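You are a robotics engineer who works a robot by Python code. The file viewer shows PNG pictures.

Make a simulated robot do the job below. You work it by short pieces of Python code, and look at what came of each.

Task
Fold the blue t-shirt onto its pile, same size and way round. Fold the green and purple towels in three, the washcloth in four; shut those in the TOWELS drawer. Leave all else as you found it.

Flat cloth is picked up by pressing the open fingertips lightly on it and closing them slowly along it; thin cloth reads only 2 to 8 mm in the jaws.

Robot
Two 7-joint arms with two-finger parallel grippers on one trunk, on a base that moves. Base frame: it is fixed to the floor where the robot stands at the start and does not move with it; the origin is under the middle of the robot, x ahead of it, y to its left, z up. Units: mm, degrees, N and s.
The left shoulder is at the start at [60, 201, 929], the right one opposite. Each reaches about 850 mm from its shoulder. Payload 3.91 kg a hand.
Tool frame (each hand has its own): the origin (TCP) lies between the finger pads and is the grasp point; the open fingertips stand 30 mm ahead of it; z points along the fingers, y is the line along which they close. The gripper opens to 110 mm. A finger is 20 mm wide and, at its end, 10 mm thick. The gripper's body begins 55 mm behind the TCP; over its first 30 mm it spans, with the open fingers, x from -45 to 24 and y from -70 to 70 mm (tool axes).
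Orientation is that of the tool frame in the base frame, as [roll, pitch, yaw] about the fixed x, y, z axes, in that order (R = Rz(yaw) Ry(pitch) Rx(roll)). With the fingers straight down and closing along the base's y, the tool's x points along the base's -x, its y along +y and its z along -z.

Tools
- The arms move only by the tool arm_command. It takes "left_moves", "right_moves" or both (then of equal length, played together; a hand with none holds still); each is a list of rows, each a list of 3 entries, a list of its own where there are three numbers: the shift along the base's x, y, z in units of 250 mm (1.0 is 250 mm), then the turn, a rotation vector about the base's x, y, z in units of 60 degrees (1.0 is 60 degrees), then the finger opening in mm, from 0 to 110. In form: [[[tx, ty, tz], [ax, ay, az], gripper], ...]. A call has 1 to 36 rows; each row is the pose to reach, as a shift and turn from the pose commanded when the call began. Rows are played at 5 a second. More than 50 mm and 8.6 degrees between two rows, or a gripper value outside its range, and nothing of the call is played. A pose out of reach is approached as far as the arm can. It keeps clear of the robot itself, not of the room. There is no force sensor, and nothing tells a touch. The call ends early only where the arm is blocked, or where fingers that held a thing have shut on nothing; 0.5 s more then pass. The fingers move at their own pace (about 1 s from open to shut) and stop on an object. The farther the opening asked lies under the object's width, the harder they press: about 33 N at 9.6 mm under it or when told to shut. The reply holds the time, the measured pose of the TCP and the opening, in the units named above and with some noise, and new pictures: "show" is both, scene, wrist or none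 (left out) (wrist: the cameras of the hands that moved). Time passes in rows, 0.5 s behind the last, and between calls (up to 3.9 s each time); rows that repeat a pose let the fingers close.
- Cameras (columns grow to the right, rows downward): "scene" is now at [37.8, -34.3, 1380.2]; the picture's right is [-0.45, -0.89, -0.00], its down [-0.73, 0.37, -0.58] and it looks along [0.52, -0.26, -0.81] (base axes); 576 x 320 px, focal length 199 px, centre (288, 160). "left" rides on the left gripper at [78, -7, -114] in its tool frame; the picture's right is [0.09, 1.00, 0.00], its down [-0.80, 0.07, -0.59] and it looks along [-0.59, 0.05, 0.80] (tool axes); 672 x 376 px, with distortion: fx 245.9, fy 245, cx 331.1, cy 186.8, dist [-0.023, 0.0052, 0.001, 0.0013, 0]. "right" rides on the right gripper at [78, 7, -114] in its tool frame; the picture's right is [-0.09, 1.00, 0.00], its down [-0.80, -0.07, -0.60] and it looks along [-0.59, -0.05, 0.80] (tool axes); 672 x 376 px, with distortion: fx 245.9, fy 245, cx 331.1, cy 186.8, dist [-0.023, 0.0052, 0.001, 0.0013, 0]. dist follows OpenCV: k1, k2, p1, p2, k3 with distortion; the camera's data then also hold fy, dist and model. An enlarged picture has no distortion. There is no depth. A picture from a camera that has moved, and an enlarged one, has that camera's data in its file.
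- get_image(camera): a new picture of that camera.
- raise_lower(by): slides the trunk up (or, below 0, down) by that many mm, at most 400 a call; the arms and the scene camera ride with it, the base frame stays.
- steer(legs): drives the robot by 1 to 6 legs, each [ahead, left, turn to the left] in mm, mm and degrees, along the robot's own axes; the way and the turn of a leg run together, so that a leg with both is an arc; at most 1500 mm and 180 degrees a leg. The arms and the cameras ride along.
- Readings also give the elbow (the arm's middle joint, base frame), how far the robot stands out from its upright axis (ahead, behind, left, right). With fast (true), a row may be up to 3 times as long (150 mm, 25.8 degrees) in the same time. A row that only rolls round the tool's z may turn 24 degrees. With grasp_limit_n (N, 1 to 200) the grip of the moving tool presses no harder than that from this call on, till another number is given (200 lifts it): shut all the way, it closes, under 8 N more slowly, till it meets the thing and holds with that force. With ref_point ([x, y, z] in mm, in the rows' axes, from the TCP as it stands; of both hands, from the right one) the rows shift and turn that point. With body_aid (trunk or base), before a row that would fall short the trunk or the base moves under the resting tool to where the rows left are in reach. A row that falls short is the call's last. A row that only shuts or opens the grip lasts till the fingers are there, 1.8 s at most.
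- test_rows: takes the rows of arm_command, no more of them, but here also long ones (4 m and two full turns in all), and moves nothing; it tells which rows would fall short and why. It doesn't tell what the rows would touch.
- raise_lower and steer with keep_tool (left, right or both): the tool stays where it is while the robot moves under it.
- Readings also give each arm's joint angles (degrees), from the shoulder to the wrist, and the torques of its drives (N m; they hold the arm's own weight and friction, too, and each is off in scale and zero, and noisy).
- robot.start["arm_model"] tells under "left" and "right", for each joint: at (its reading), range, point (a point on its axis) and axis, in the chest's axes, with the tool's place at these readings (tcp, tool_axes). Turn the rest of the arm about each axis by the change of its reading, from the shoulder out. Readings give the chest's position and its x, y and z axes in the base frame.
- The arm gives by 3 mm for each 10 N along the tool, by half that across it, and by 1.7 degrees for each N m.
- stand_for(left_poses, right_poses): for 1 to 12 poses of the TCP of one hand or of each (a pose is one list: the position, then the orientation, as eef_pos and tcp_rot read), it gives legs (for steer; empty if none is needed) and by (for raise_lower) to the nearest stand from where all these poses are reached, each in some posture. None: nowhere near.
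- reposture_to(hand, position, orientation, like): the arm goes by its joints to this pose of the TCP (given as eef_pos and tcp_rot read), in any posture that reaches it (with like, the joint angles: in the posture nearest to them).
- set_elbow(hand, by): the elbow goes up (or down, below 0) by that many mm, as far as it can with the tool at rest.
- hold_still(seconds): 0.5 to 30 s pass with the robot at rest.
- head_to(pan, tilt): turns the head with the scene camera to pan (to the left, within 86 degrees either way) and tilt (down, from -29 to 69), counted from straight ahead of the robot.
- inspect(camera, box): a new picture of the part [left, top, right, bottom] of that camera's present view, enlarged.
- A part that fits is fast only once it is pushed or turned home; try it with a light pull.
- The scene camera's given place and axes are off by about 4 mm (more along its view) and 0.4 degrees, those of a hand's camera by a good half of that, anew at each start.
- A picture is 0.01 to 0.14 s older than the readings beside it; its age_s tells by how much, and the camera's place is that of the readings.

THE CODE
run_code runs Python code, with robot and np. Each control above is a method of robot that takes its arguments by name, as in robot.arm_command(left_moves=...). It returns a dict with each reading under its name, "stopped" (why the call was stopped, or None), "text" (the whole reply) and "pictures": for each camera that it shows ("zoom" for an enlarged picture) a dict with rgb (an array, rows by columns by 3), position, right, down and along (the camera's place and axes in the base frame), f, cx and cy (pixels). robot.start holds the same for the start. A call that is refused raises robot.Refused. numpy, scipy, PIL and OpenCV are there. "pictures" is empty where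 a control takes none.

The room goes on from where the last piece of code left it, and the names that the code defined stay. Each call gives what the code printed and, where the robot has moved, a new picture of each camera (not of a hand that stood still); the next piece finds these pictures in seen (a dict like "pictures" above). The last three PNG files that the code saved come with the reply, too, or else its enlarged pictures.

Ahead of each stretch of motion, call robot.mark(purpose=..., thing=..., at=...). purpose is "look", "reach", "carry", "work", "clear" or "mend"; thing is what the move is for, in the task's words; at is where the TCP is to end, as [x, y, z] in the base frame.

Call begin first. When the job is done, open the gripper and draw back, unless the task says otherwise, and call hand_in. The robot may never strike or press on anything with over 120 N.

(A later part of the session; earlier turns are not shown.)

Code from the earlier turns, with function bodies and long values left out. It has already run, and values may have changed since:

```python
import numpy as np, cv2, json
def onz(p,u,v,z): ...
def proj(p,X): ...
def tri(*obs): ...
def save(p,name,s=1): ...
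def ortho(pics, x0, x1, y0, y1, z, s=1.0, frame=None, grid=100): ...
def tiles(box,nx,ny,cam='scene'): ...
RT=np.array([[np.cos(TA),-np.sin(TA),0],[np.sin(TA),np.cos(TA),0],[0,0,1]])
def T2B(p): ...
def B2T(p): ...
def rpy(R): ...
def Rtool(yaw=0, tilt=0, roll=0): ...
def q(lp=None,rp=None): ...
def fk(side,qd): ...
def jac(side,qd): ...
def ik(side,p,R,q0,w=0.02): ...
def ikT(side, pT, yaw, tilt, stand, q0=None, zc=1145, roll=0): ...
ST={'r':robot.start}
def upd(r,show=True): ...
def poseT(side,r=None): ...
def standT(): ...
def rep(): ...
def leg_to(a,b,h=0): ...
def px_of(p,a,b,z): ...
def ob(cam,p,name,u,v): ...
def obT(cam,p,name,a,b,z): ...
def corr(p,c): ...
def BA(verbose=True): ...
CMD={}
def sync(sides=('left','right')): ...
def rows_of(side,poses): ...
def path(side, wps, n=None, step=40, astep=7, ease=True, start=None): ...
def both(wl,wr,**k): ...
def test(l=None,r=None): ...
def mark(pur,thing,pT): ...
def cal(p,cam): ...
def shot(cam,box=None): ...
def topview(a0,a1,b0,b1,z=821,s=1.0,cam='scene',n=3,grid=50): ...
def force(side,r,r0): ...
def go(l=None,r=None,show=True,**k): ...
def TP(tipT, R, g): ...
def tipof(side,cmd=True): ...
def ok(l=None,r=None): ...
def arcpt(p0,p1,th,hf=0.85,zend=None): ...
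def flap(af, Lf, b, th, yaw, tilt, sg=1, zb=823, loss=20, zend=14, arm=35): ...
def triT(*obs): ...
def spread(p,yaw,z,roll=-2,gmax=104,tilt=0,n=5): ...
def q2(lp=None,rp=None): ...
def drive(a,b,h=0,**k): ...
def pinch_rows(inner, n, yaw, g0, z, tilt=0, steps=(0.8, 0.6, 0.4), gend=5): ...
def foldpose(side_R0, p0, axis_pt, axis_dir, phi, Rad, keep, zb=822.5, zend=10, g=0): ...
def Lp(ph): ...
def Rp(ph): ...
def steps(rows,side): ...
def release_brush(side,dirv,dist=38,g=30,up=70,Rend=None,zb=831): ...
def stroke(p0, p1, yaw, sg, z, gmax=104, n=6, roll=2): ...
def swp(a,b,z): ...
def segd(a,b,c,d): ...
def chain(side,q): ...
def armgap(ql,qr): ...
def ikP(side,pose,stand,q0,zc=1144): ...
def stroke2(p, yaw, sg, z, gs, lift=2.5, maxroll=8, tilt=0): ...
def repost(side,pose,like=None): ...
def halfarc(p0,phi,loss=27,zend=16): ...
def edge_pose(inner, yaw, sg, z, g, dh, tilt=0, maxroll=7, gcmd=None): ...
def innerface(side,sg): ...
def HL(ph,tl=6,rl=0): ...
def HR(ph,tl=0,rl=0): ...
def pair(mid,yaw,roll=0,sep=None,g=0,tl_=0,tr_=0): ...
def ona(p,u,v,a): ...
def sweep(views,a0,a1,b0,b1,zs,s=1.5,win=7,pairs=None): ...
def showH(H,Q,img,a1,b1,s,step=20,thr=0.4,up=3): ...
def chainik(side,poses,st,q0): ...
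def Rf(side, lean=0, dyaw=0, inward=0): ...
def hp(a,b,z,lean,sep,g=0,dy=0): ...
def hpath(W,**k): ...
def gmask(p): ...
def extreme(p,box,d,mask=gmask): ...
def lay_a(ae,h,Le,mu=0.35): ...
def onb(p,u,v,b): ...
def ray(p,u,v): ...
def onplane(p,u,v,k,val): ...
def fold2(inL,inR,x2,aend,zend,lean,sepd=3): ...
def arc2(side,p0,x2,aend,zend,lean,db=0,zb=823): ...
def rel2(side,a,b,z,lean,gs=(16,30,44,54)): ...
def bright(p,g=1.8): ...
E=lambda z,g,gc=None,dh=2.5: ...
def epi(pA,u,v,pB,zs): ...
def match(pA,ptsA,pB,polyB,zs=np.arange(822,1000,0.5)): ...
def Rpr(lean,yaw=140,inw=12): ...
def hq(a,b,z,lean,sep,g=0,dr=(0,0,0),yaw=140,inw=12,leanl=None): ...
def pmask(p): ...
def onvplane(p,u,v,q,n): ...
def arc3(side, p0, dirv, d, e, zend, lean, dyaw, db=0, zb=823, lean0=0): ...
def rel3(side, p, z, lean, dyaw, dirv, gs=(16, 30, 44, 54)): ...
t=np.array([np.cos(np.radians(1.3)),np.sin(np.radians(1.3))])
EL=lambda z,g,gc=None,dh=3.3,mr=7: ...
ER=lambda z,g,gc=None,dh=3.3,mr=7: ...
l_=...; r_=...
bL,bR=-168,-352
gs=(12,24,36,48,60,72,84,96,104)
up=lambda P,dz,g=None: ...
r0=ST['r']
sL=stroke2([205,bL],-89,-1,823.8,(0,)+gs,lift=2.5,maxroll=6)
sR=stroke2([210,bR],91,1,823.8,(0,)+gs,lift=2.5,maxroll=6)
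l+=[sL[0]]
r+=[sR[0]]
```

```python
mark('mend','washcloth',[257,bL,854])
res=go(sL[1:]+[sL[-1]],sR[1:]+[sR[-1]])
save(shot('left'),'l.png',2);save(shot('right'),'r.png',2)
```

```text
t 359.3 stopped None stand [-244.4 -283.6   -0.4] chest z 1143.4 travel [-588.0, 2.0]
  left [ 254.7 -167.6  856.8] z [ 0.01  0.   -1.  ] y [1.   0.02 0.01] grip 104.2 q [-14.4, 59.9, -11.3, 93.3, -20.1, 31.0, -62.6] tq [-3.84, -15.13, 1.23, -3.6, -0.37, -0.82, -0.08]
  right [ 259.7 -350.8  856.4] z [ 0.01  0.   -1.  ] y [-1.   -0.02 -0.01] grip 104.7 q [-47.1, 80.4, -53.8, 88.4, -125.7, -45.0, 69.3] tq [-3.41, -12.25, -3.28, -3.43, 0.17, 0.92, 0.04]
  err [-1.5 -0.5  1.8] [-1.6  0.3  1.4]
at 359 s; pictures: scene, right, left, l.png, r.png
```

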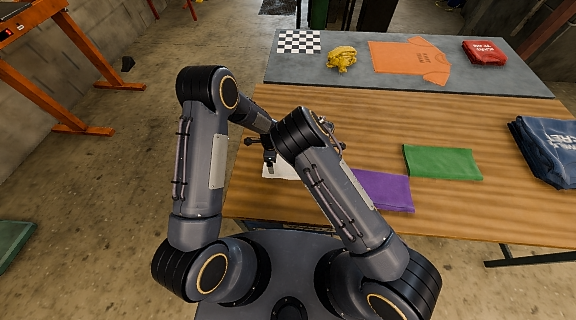

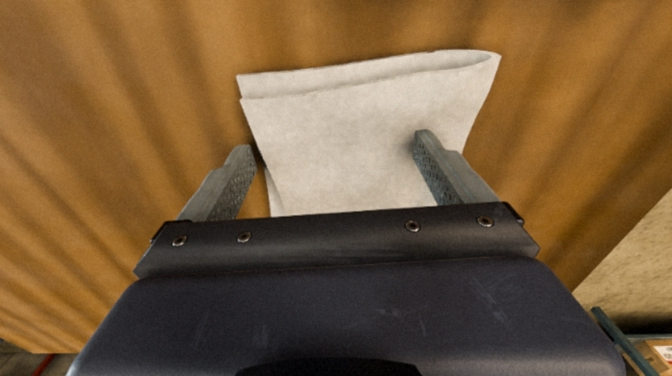

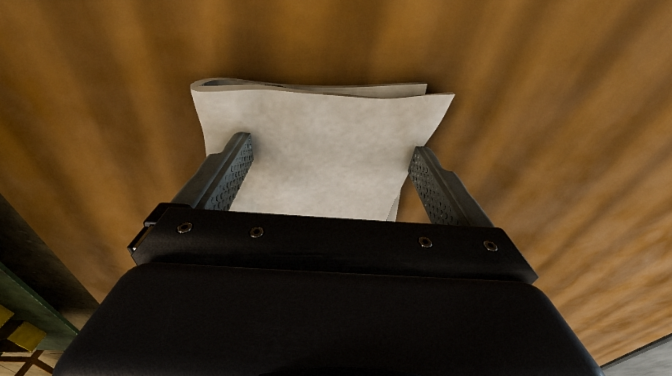

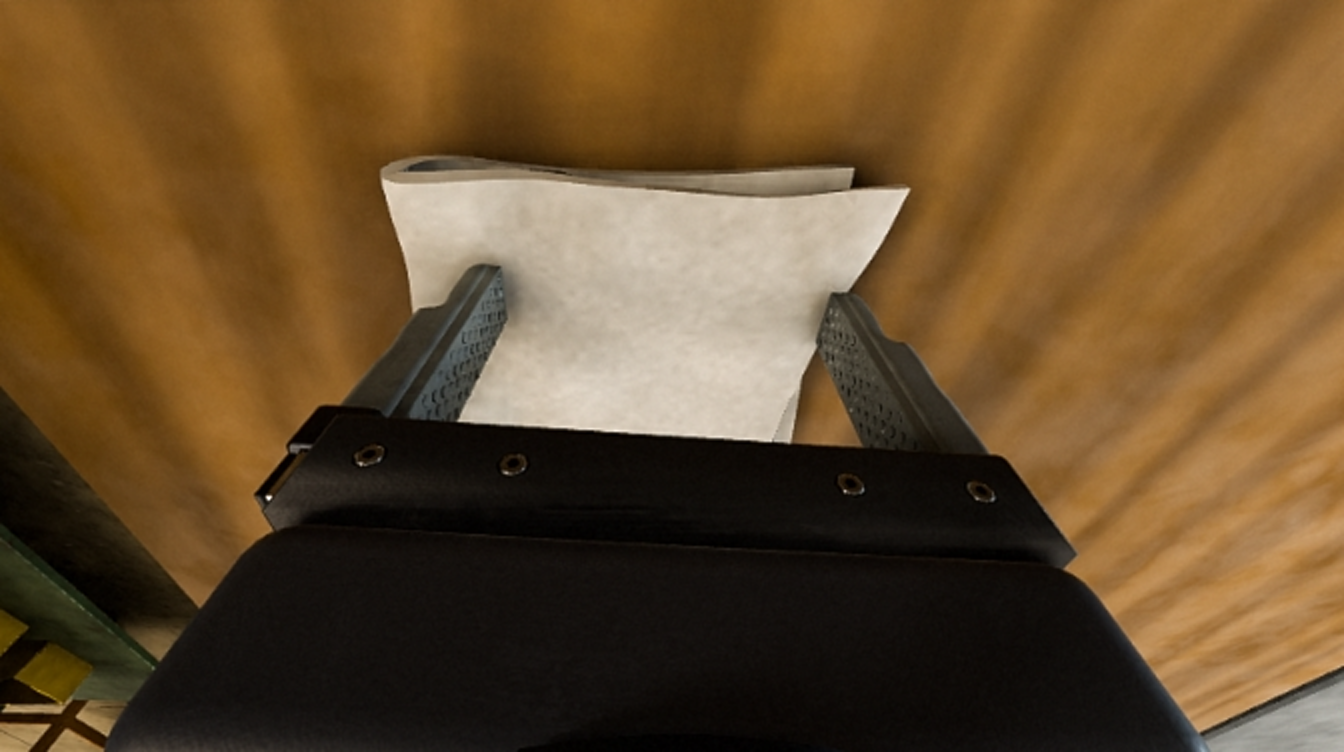

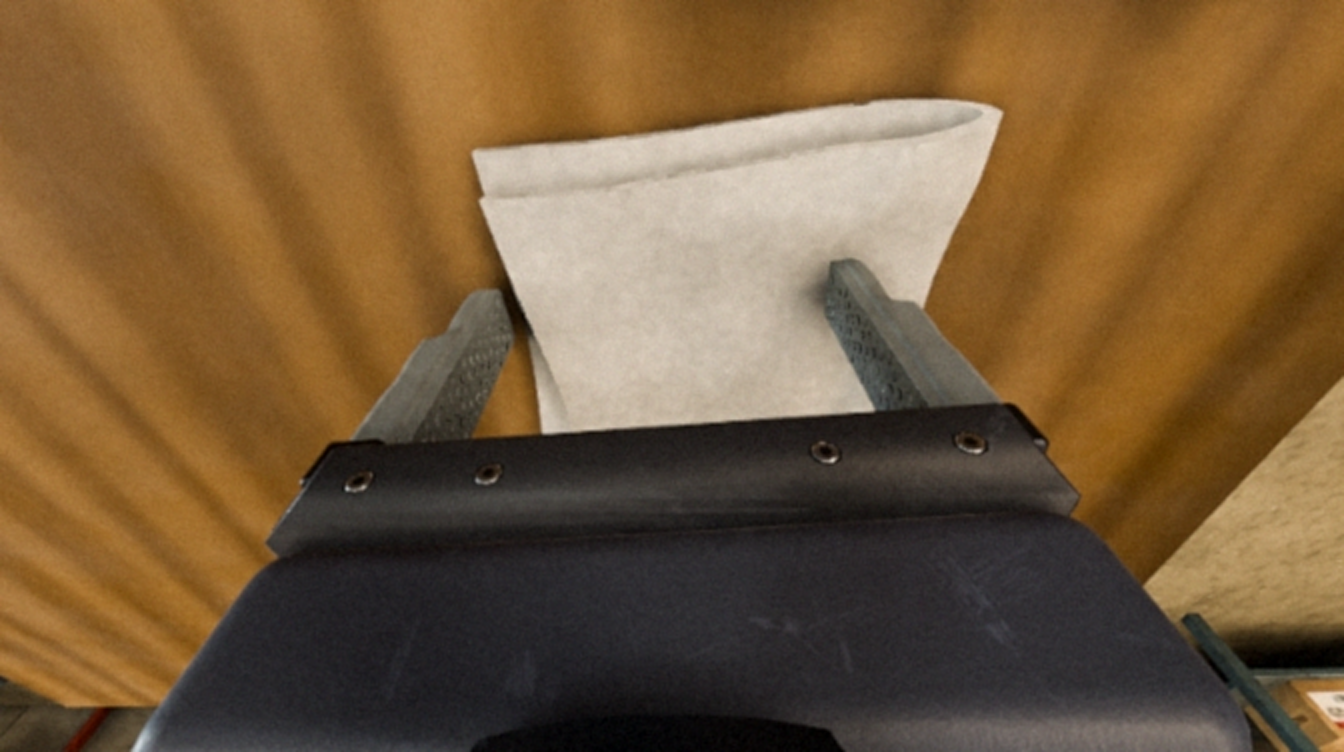

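```python
pl=tipof('left');pr=tipof('right')
wl=[up(CMD['left'],18),TP([252,-155,875],Rtool(-72),80),TP([244,-132,880],Rtool(-30),50),TP([243,-128,875],Rtool(0),44)]
wr=[up(CMD['right'],18),TP([255,-385,880],Rf('right'),85),TP([235,-500,945],Rf('right',0,-10),60),TP([215,-590,975],Rf('right',0,-20),50)]
l,r=both(wl,wr,step=36,astep=8)
if ok(l,r):
    mark('reach','washcloth',[243,-128,905])
    res=go(l,r)
    save(topview(100,380,-470,-60,z=826,s=2.4),'tv.png');l_=shot('left');save(l_,'l.png',2)
```

```text
every row is in reach
t 363.1 stopped None stand [-244.4 -283.6   -0.4] chest z 1143.7 travel [-588.0, 2.0]
  left [ 243.  -128.5  904.9] z [-0.  0. -1.] y [0. 1. 0.] grip 44.4 q [-26.3, 54.6, -31.7, 98.4, 9.5, 34.2, -1.5] tq [-5.48, -15.17, -0.65, -3.11, -0.1, 0.0, -0.11]
  right [ 214.7 -590.6 1004.4] z [ 0. -0. -1.] y [-0.94  0.34 -0.  ] grip 51.2 q [-37.5, 55.4, -76.2, 101.2, -136.7, -56.4, 61.5] tq [-4.63, -9.49, -3.4, -4.03, 0.03, 0.0, 0.01]
  err [-0.  -0.5 -0.1] [-0.3 -0.6 -0.6]
at 363 s; pictures: scene, right, left, tv.png, l.png
```

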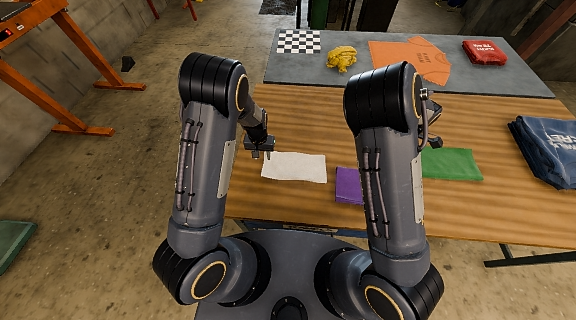

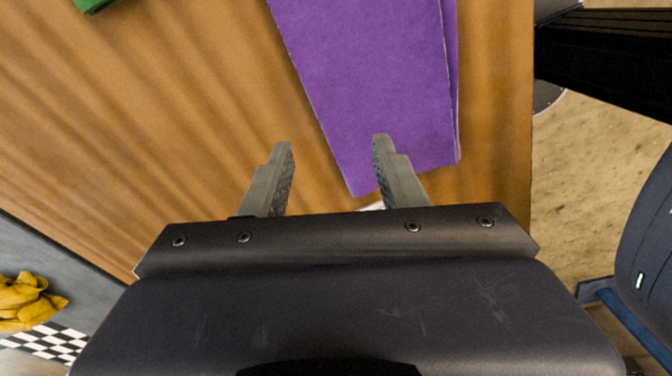

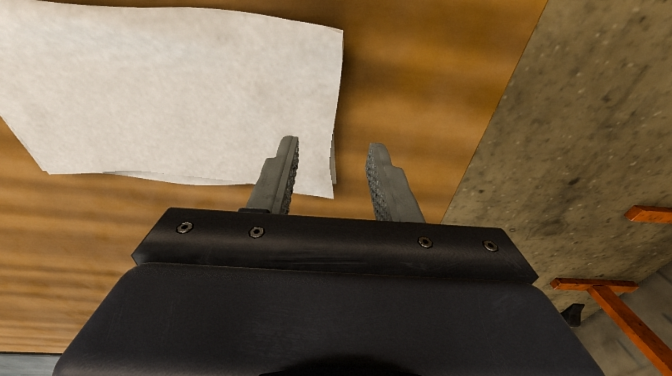

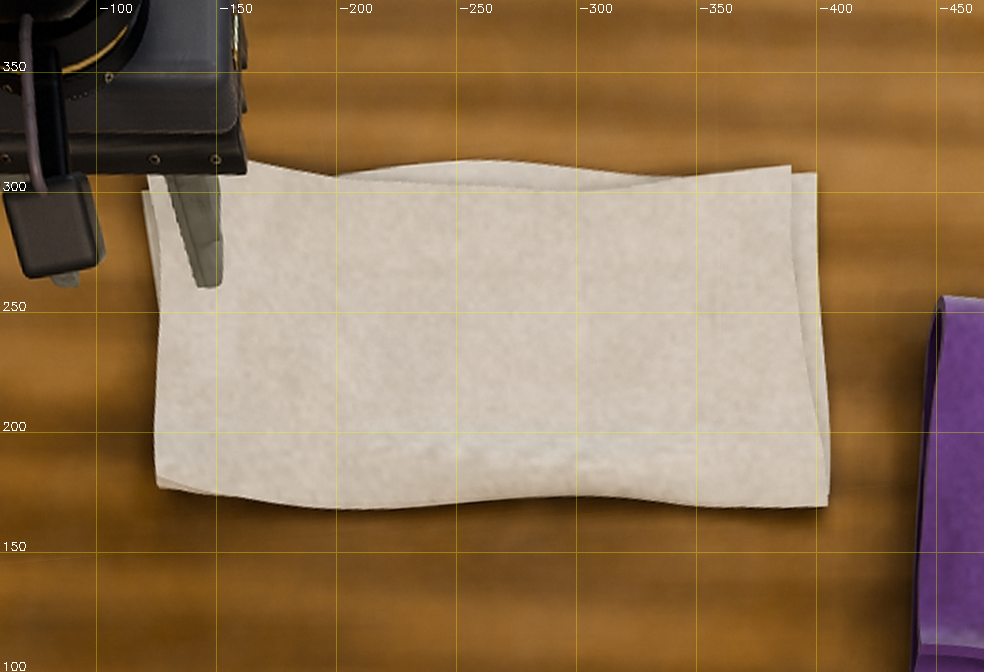

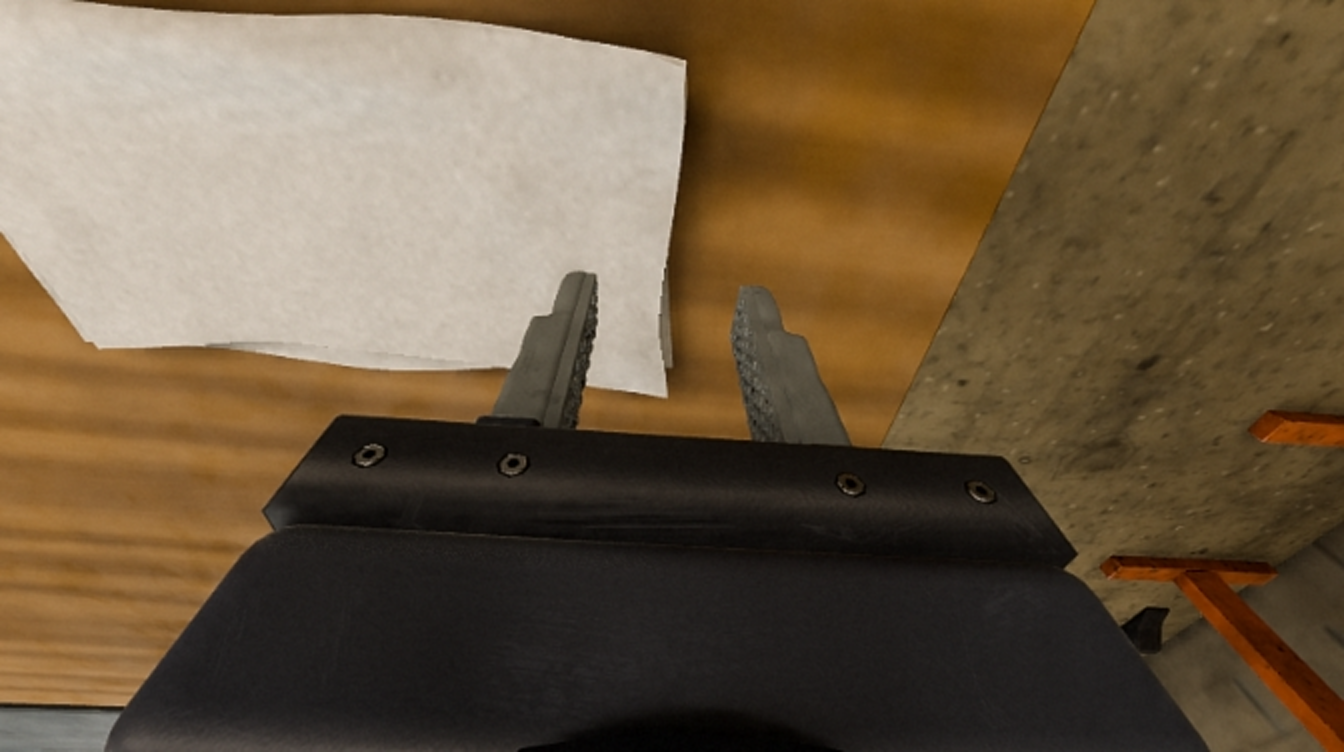

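```python
e1=onplane(l_,672/2,205/2,2,826.5);e2=onplane(l_,666/2,270/2,2,826.5);print(e1,e2)
inW=np.array([247,-126-36.])
EW=lambda z,g,gc=None,dh=6,mr=9: edge_pose(inW,0,-1,z,g,dh,maxroll=mr,gcmd=gc)
r0=ST['r']
l=path('left',[EW(850,41),EW(835,41)],step=20)+[EW(827,41),EW(823.6,41),EW(823.6,41)]
if ok(l):
    mark('reach','washcloth',[247,-140,852])
    res=go(l)
    print(force('left',res,r0),innerface('left',-1),innerface('left',1))
    save(shot('left',[240,20,420,215]),'l.png',1.5)
```

```text
[ 224.45941956 -125.76895001  826.5       ] [ 252.09622391 -125.65421243  826.5       ]
every row is in reach
t 364.4 stopped None stand [-244.4 -283.6   -0.4] chest z 1143.9 travel [-588.0, 2.0]
  left [ 247.4 -138.7  853.8] z [-0.   -0.14 -0.99] y [ 0.    0.99 -0.14] grip 41.4 q [-14.5, 58.9, -21.7, 95.9, 13.8, 28.4, -9.3] tq [-3.93, -12.77, -0.79, -2.32, -0.2, -0.39, -0.06]
  right [ 214.7 -590.1 1004.9] z [ 0. -0. -1.] y [-0.94  0.34 -0.  ] grip 51.2 q [-37.5, 55.5, -76.1, 101.1, -136.7, -56.4, 61.6] tq [-4.06, -9.34, -3.13, -4.32, 0.09, -0.01, 0.04]
  err [ 0.4 -1.3  3.5] [-0.3 -0.1 -0.1]
[ 0.7  0.5 -7. ] [ 247.28143166 -163.37493518  827.01598656] [ 247.34278637 -122.38800041  821.18268445]
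at 364 s; pictures: scene, left, l.png
```

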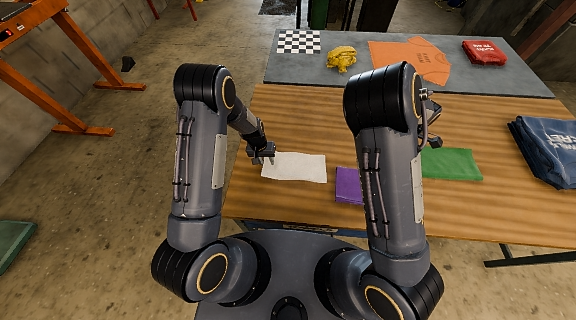

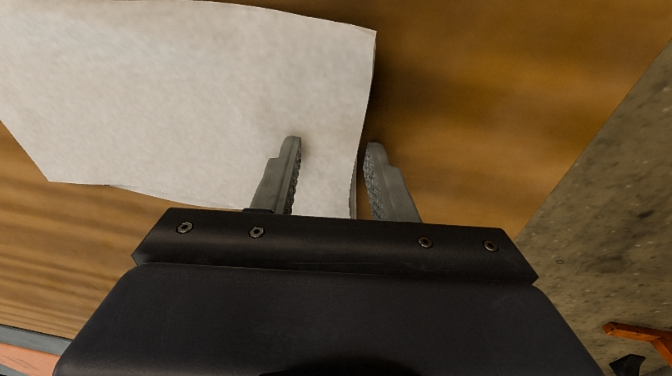

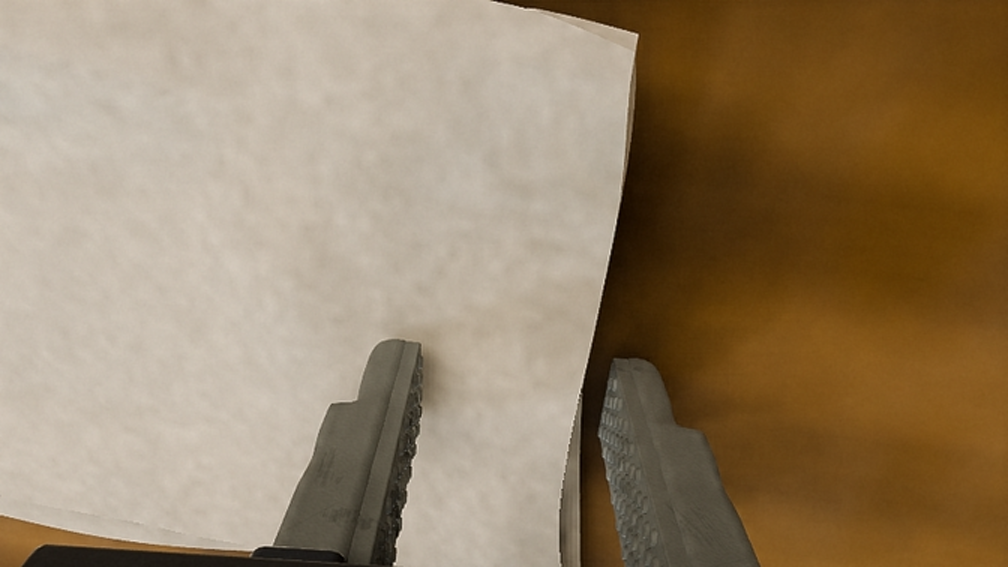

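```python
l=[EW(823.4,35,None,5.5,10),EW(823.2,29,None,5,10),EW(823,23,None,4.5,10),EW(822.8,17,None,4,10),EW(822.8,9,0,4,10),EW(822.8,9,0,4,10)]
mark('work','washcloth',[247,-153,852])
res=go(l)
save(shot('left',[240,20,420,215]),'l.png',1.5);save(shot('scene',[250,140,310,185]),'z.png',2)
```

```text
t 366.1 stopped None stand [-244.4 -283.6   -0.4] chest z 1143.7 travel [-588.0, 2.0]
  left [ 247.8 -152.4  854. ] z [-0.   -0.17 -0.98] y [ 0.    0.98 -0.17] grip 9.7 q [-14.0, 58.9, -19.8, 95.8, 14.6, 28.1, -9.4] tq [-4.91, -12.61, 1.05, -1.25, -0.09, -0.11, -0.05]
  right [ 215.4 -589.8 1004.7] z [ 0. -0. -1.] y [-0.94  0.34 -0.  ] grip 51.2 q [-37.5, 55.5, -76.1, 101.0, -136.7, -56.5, 61.7] tq [-4.52, -9.94, -3.57, -4.01, 0.0, 0.0, 0.0]
  err [0.8 0.  2.4] [ 0.4  0.2 -0.3]
at 366 s; pictures: scene, left, l.png, z.png
```

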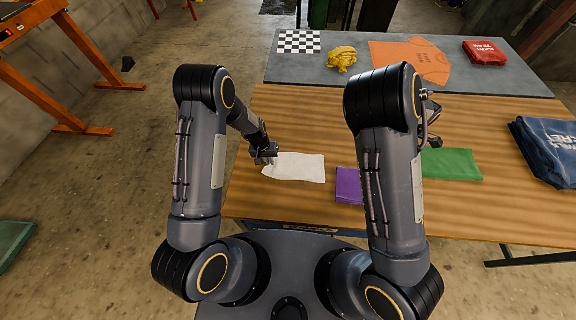

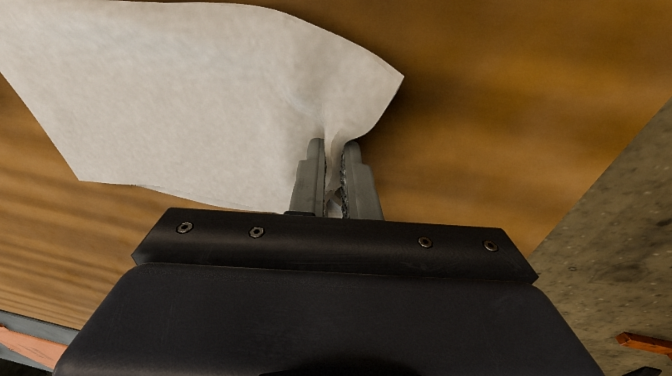

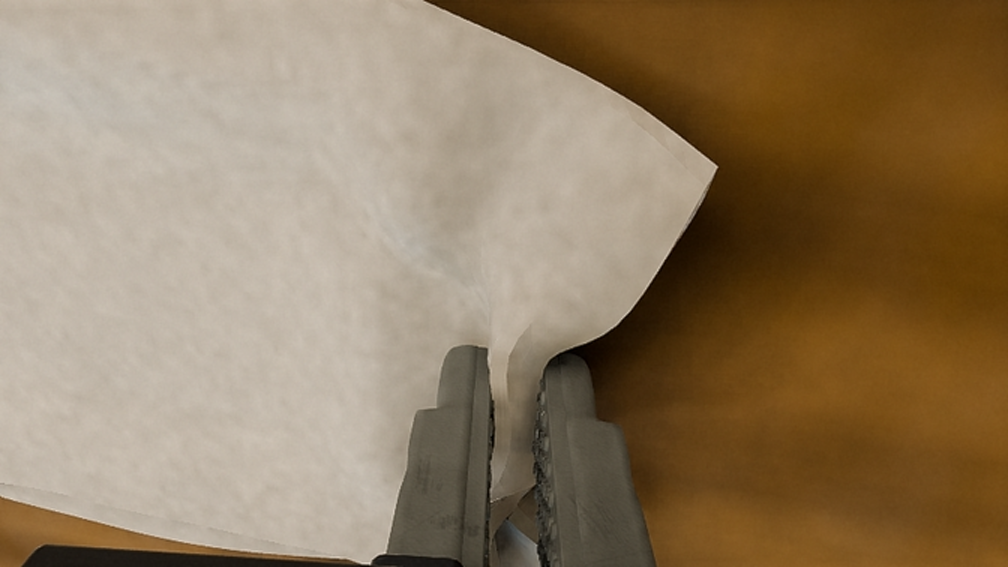

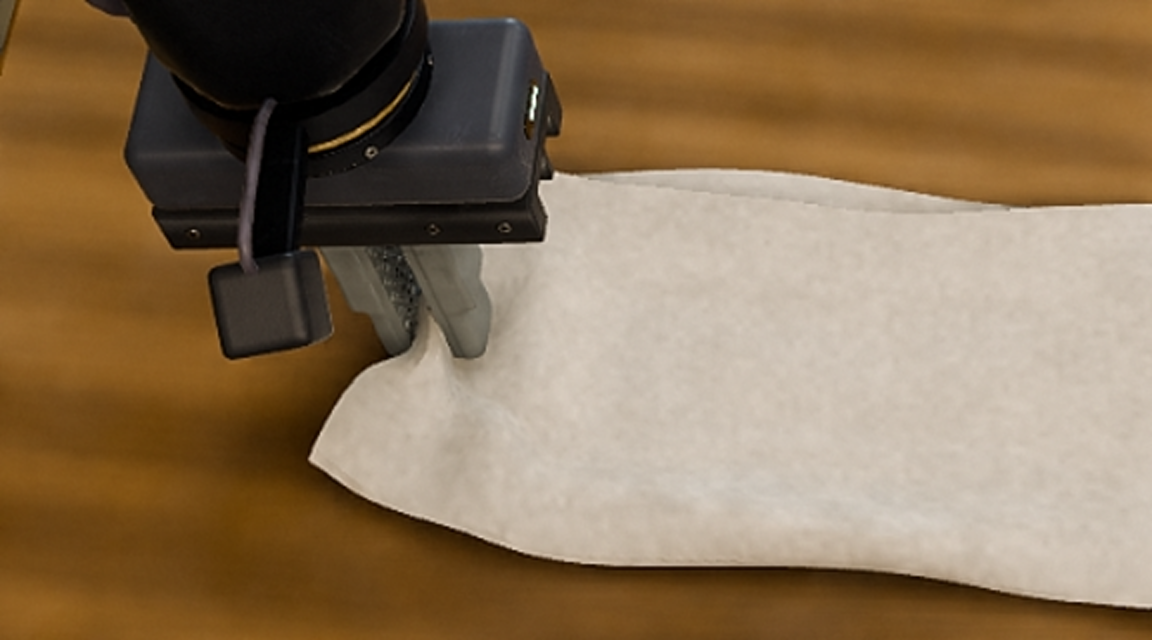

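```python
p0=tipof('left');print(p0)
W=[(-160,843,-6),(-196,890,8),(-252,922,26),(-318,896,41),(-343,862,45)]
l=path('left',[TP([246-k*0.5,b,z],Rtool(0,0,ro),0) for k,(b,z,ro) in enumerate(W)],step=22,astep=6)
if ok(l):
    mark('work','washcloth',[244,-364,883])
    res=go(l)
    save(topview(100,380,-470,-160,z=830,s=2.8),'tv.png');save(shot('left'),'l.png',2)
```

```text
[ 247.         -157.56836511  822.0185832 ]
every row is in reach
t 370.4 stopped None stand [-244.4 -283.6   -0.4] chest z 1144.4 travel [-588.0, 2.0]
  left [ 244.3 -364.4  883.7] z [-0.    0.71 -0.71] y [0.   0.71 0.71] grip 9.8 q [-50.4, 97.8, -29.8, 40.4, -14.0, 90.8, 47.4] tq [-5.2, -20.61, -1.16, -4.12, -0.57, 0.62, -0.07]
  right [ 215.4 -591.  1004. ] z [ 0. -0. -1.] y [-0.94  0.34 -0.  ] grip 51.2 q [-37.4, 55.5, -76.0, 101.1, -136.6, -56.3, 61.6] tq [-4.39, -9.8, -3.39, -4.05, 0.02, -0.01, 0.01]
  err [ 0.3 -0.2  0.5] [ 0.4 -1.  -1. ]
at 371 s; pictures: scene, left, tv.png, l.png
```

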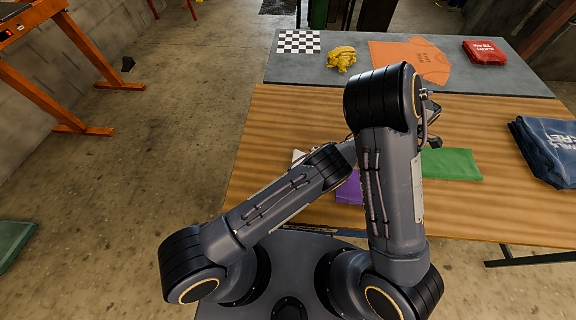

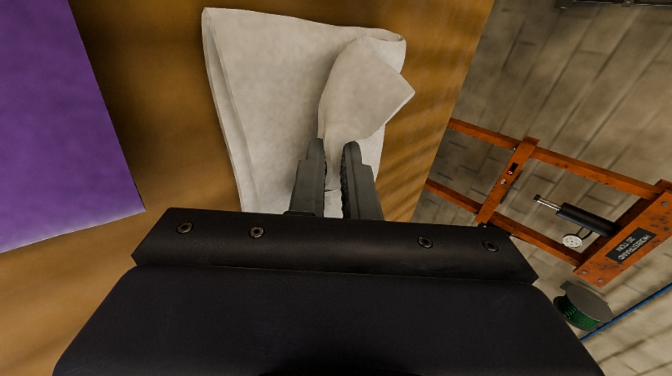

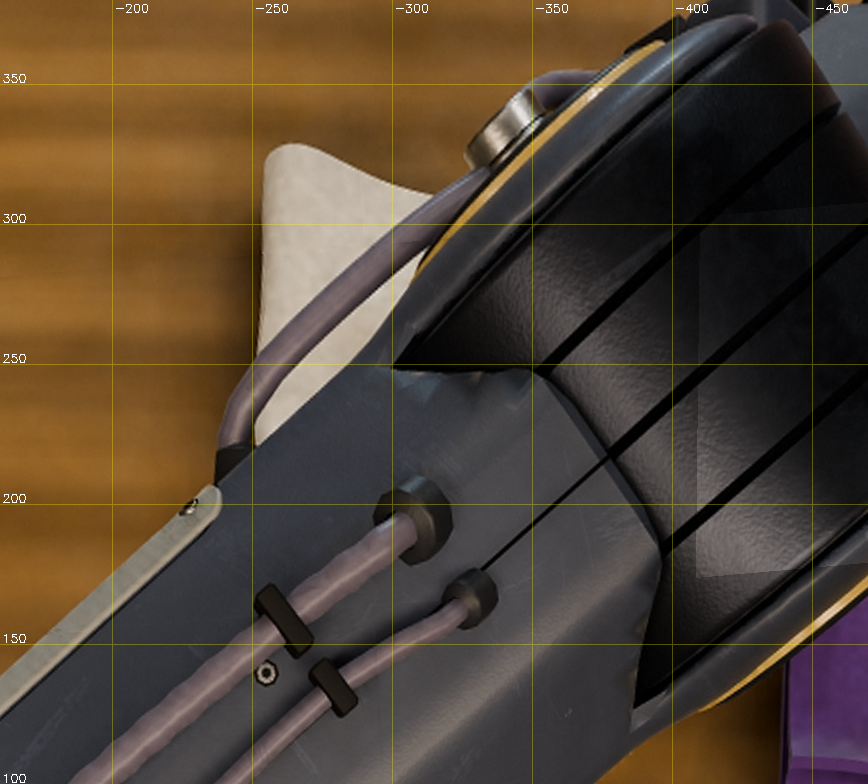

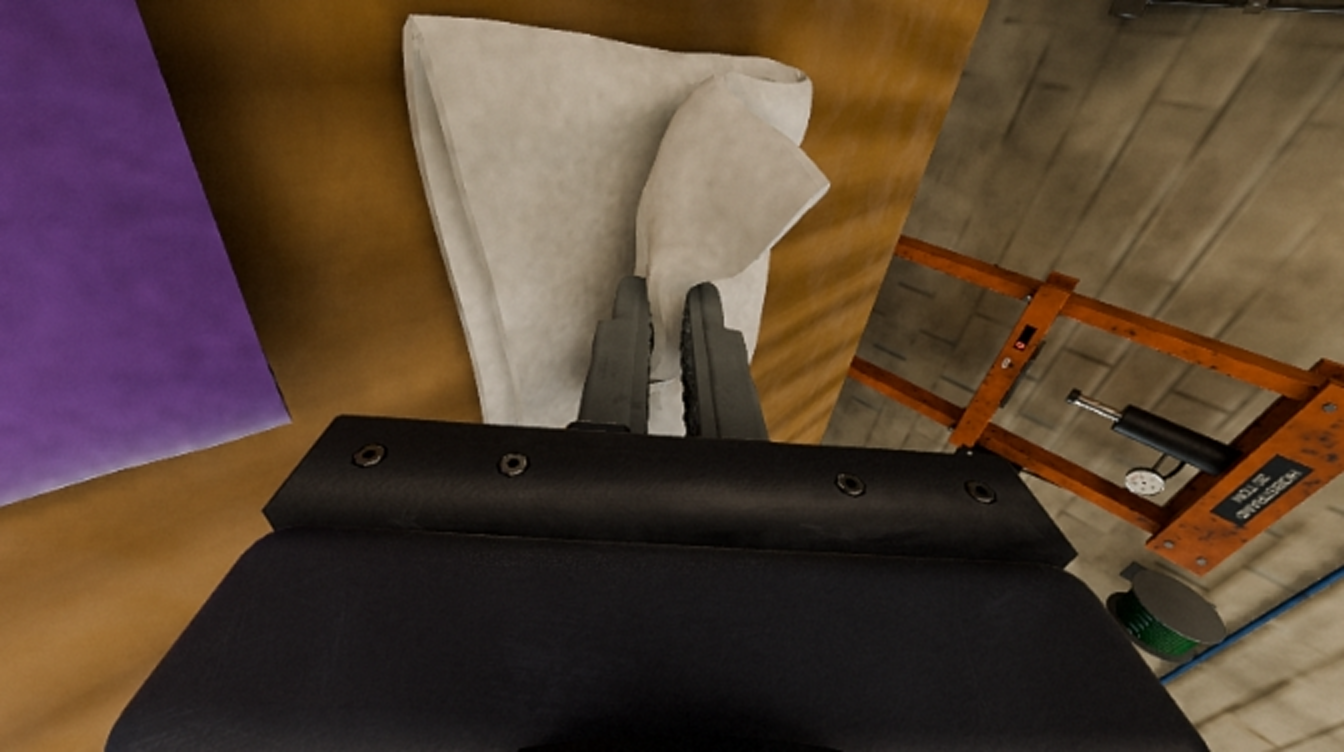

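```python
l_=shot('left')
print(onplane(l_,408/2,17/2,2,830),onplane(l_,455/2,280/2,2,823),onplane(l_,482/2,420/2,2,823),'apex',[onplane(l_,812/2,88/2,2,z).round() for z in (830,835,840)])
r_=shot('right');save(r_,'r.png',2)
```

```text
[ 170.04165791 -397.2231936   830.        ] [ 236.55685388 -393.92383932  823.        ] [ 294.55041469 -393.16981198  823.        ] apex [array([ 186., -219.,  830.]), array([ 186., -228.,  835.]), array([ 185., -237.,  840.])]
at 371 s; pictures: r.png
```

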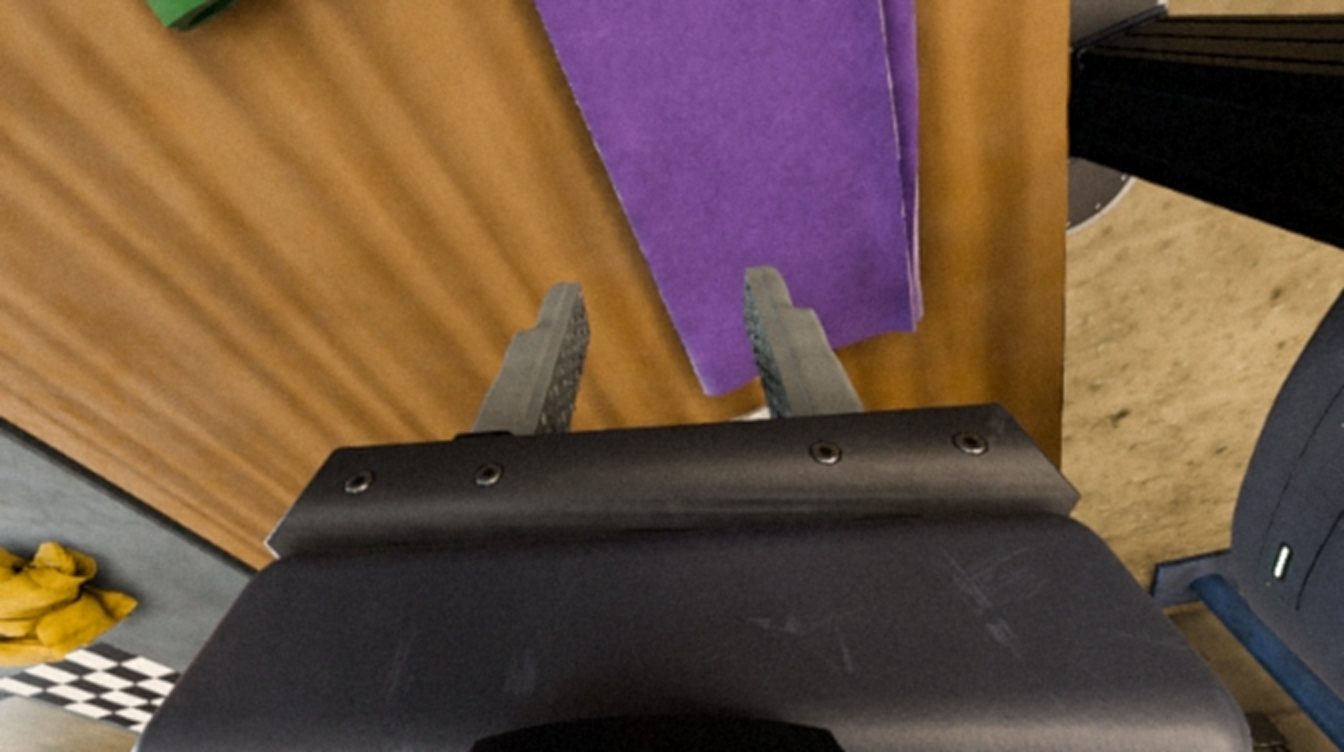

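```python
def rel4(p,z,roll,gs=(22,36,50,60)):
    p=np.array([*p,z],float);R=Rtool(0,0,roll);y=-(RT.T@R)[:,1];inn=p+y*5
    rows=[TP(p+[0,6,9],R,0),TP(p,R,0)]+[TP(inn-y*g/2,R,g) for g in gs];g=gs[-1]
    for db,dz,k in ((12,0,0.87),(26,1,0.72),(40,6,0.56),(50,22,0.4),(54,44,0.24)):
        R=Rtool(0,0,roll*k);y=-(RT.T@R)[:,1];rows.append(TP(inn+[0,-db,dz+2]-y*g/2,R,g))
    return rows
l=rel4((242,-359),848,45)
if ok(l):
    mark('clear','washcloth',[242,-393,925])
    res=go(l)
    save(topview(100,380,-470,-160,z=832,s=2.8),'tv.png');save(shot('left'),'l.png',2)
```

```text
every row is in reach
t 373.2 stopped None stand [-244.4 -283.6   -0.4] chest z 1144.4 travel [-588.0, 2.0]
  left [ 241.4 -392.8  926.2] z [-0.    0.19 -0.98] y [-0.    0.98  0.19] grip 60.3 q [-47.6, 74.2, -20.0, 66.5, -5.3, 60.5, 42.3] tq [-5.17, -19.76, -0.37, -5.14, -0.31, -0.01, -0.02]
  right [ 215.3 -590.9 1004. ] z [ 0. -0. -1.] y [-0.94  0.34 -0.  ] grip 51.2 q [-37.4, 55.5, -76.0, 101.1, -136.6, -56.3, 61.5] tq [-4.7, -9.74, -3.61, -4.16, -0.02, -0.01, 0.03]
  err [-0.6 -0.1  0.6] [ 0.3 -0.9 -1. ]
at 373 s; pictures: scene, left, tv.png, l.png
```

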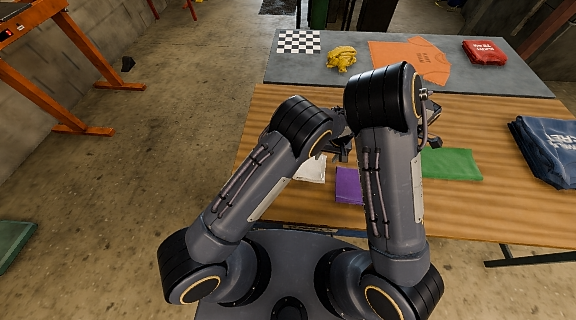

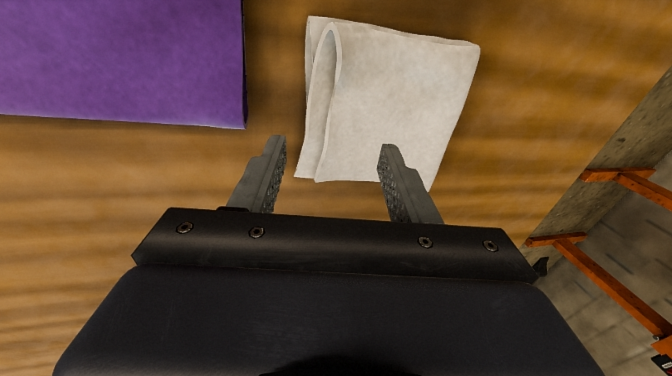

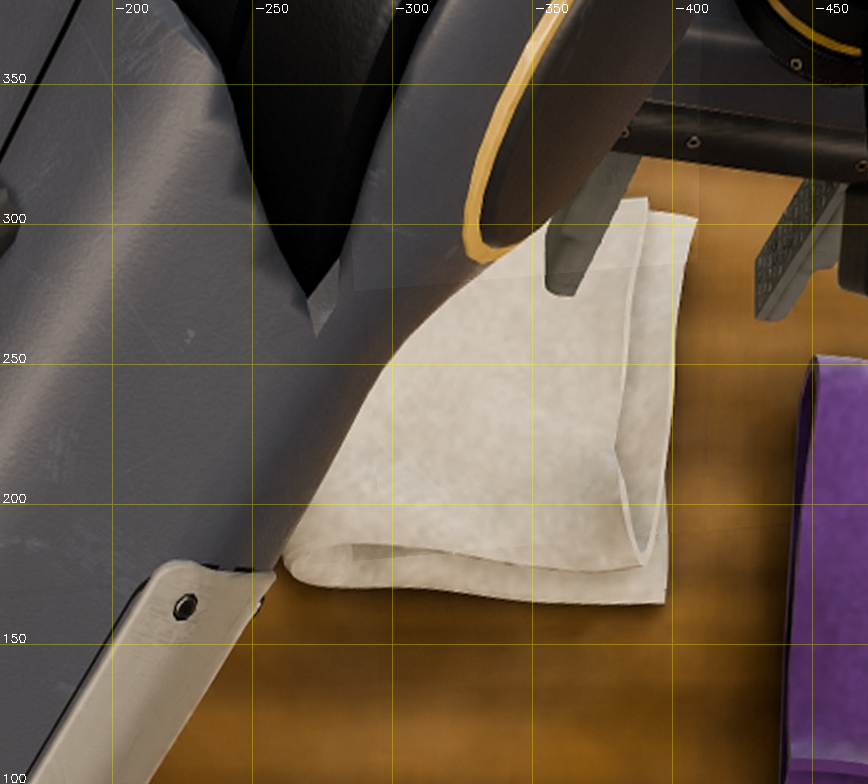

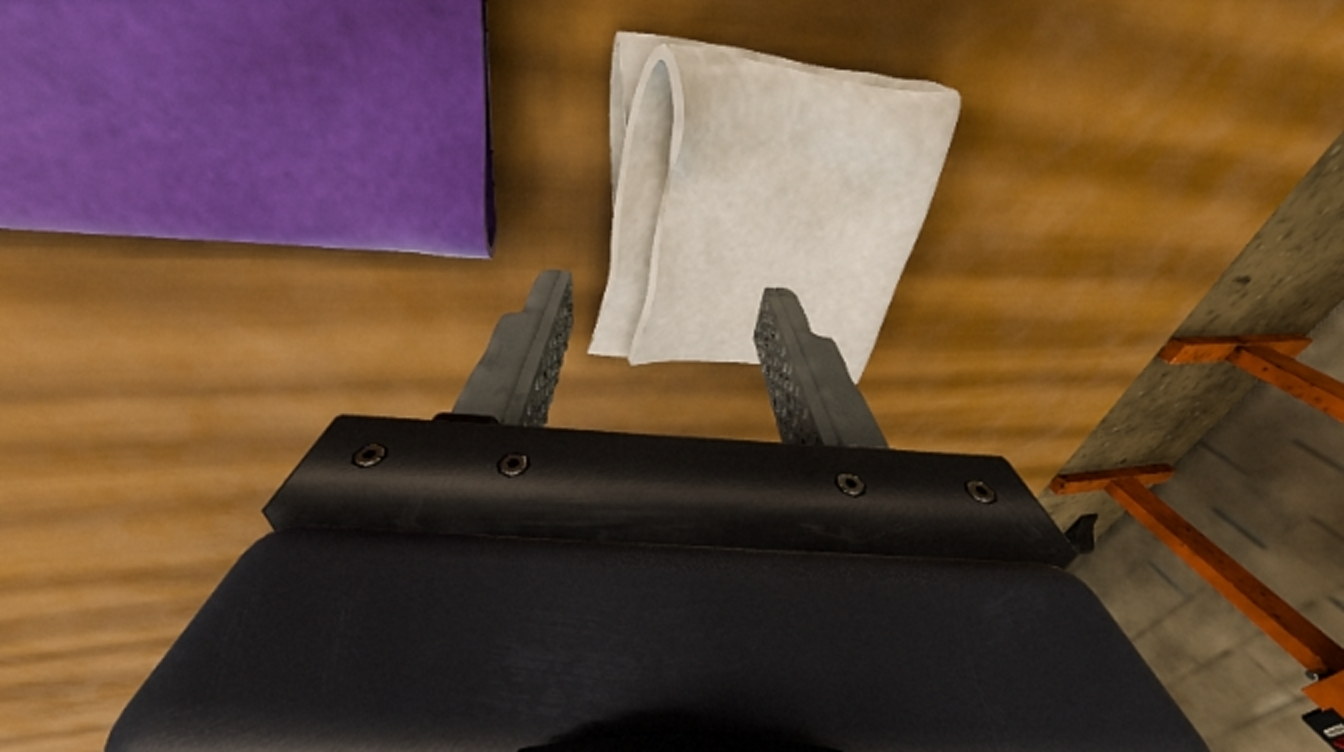

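```python
mark('reach','TOWELS drawer',[-215,-560,926])
drive(-700,-470,0)
save(shot('scene'),'s.png',2);save(shot('left'),'l.png',2)
```

```text
t 376.4 stopped None stand [-699.1 -473.1    0.1] chest z 1144.4 travel [-589.0, 1.0]
  left [-212.5 -573.6  926.4] z [ 0.    0.19 -0.98] y [-0.01  0.98  0.19] grip 60.3 q [-47.7, 74.2, -20.0, 66.4, -5.3, 60.6, 42.4] tq [-4.87, -19.46, -0.1, -4.58, -0.26, 0.04, -0.05]
  right [-237.2 -772.2 1004.2] z [ 0. -0. -1.] y [-0.94  0.33 -0.  ] grip 51.2 q [-37.4, 55.5, -76.0, 101.2, -136.6, -56.3, 61.5] tq [-4.65, -9.99, -3.47, -3.97, 0.02, 0.05, 0.0]
at 376 s; pictures: scene, right, left, s.png, l.png
```

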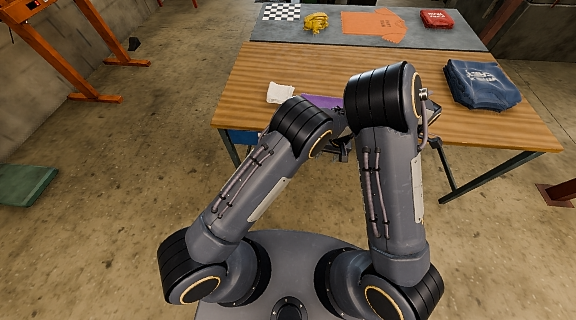

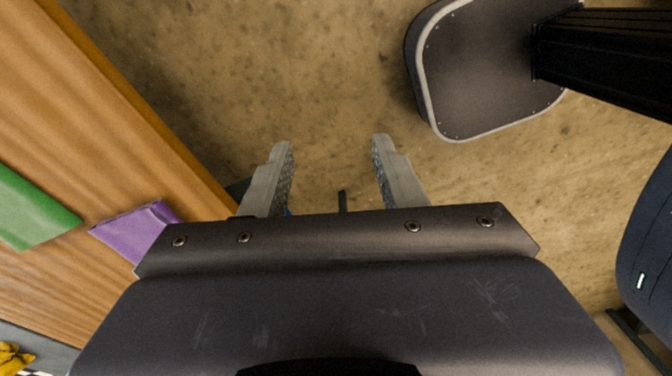

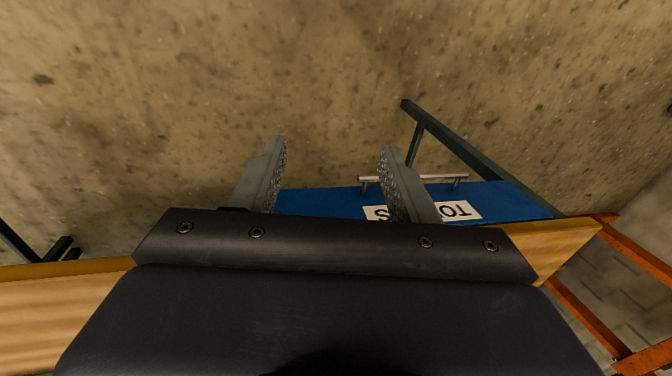

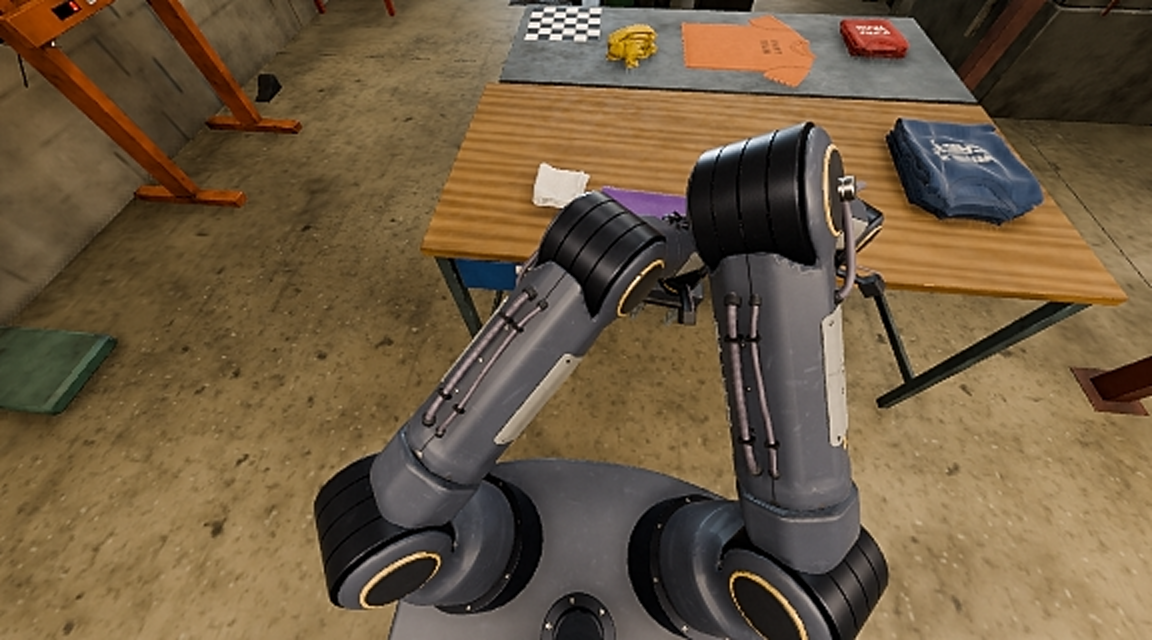

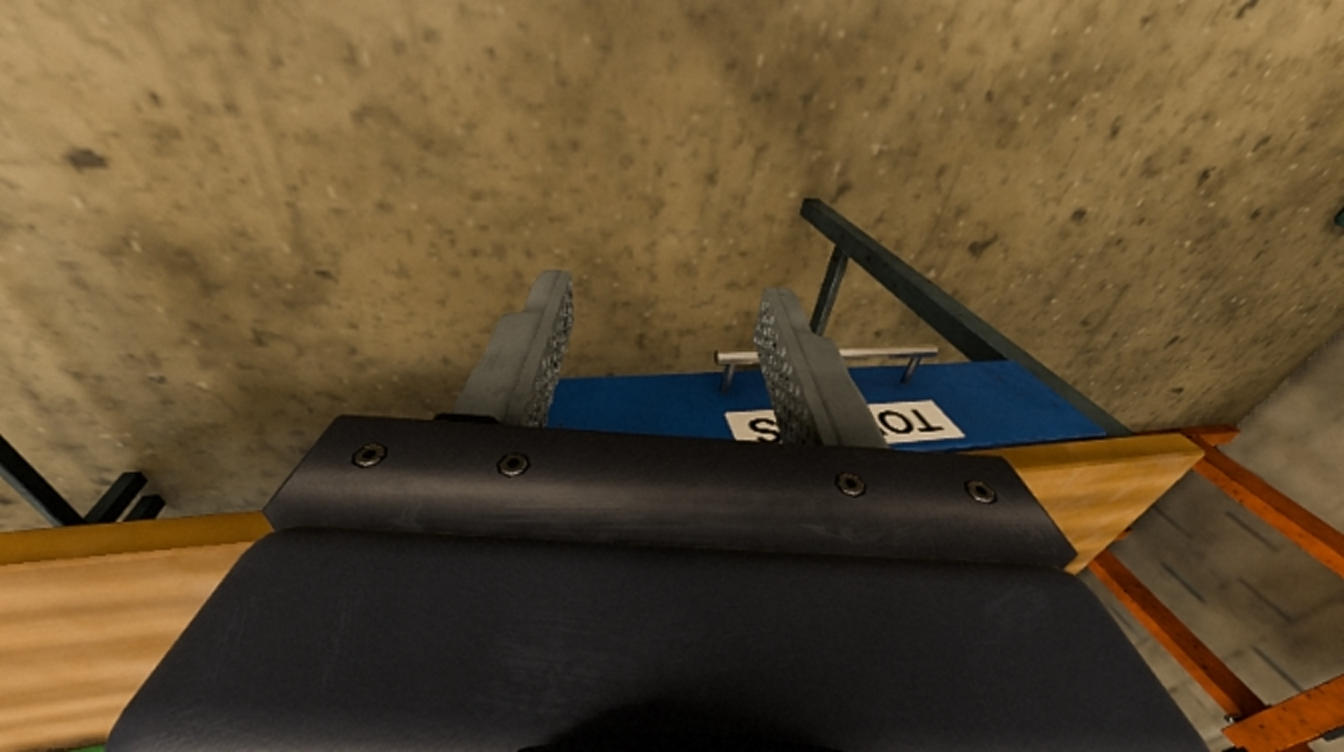

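```python
l_=shot('left');zA=shot('left',[340,150,500,230]);save(zA,'z.png',2)
st=standT()
def TCPp(p,R,g): return (np.array(p,float),R,g)
for ln in (50,60,75):
    print('lean',ln)
    Rh=Rf('left',ln)
    chainik('left',[('mid',TCPp([-190,-430,850],Rf('left',ln*0.5,45),40)),('pre',TCPp([-130,-347,740],Rh,40)),('grip',TCPp([-50,-347,695],Rh,40)),('150',TCPp([-200,-347,695],Rh,40)),('280',TCPp([-330,-347,695],Rh,40))],st,ST['r']['left_joint angles'])
print(ikP('right',TP([-260,-720,960],Rf('right'),50),st,[5,45,15,110,-40,45,-50]))
```

```text
lean 50
   mid [-44  75 -28  90 -33  27  17] [0.]
   pre [-46 115 -59  92   2 -38 -22] [0.]
   grip [-30 115 -60  67   2 -26 -32] [0.]
   150 [-43 115 -45  97  17 -48 -43] [0.]
   280 [-42 115 -27 113  28 -70 -56] [0.]
lean 60
   mid [-48  78 -32  90 -34  26  22] [0.]
   pre [-43 115 -53  91  21 -47 -42] [0.]
   grip [-27 115 -53  66  22 -37 -57] [0.]
   150 [-37 115 -39  94  27 -61 -58] [0.]
   280 [-26 115 -20 109  27 -89 -71] [0.]
lean 75
   mid [-55  84 -37  90 -34  26  28] [0.]
   pre [-34 115 -44  86  34 -66 -62] [0.]
   grip [-16 115 -39  60  27 -57 -79] [0.]
   150 [-21 115 -28  87  27 -84 -76] [0.]
   280 [  21  115   -4  100  -16 -110 -117] [0.2]
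(array([ 15.98376901,  30.92601429,  15.26296308, 107.1799809 , -38.2757229 ,  48.72512825, -65.49829172]), np.float64(0.004680782313784681))
at 376 s; pictures: z.png
```

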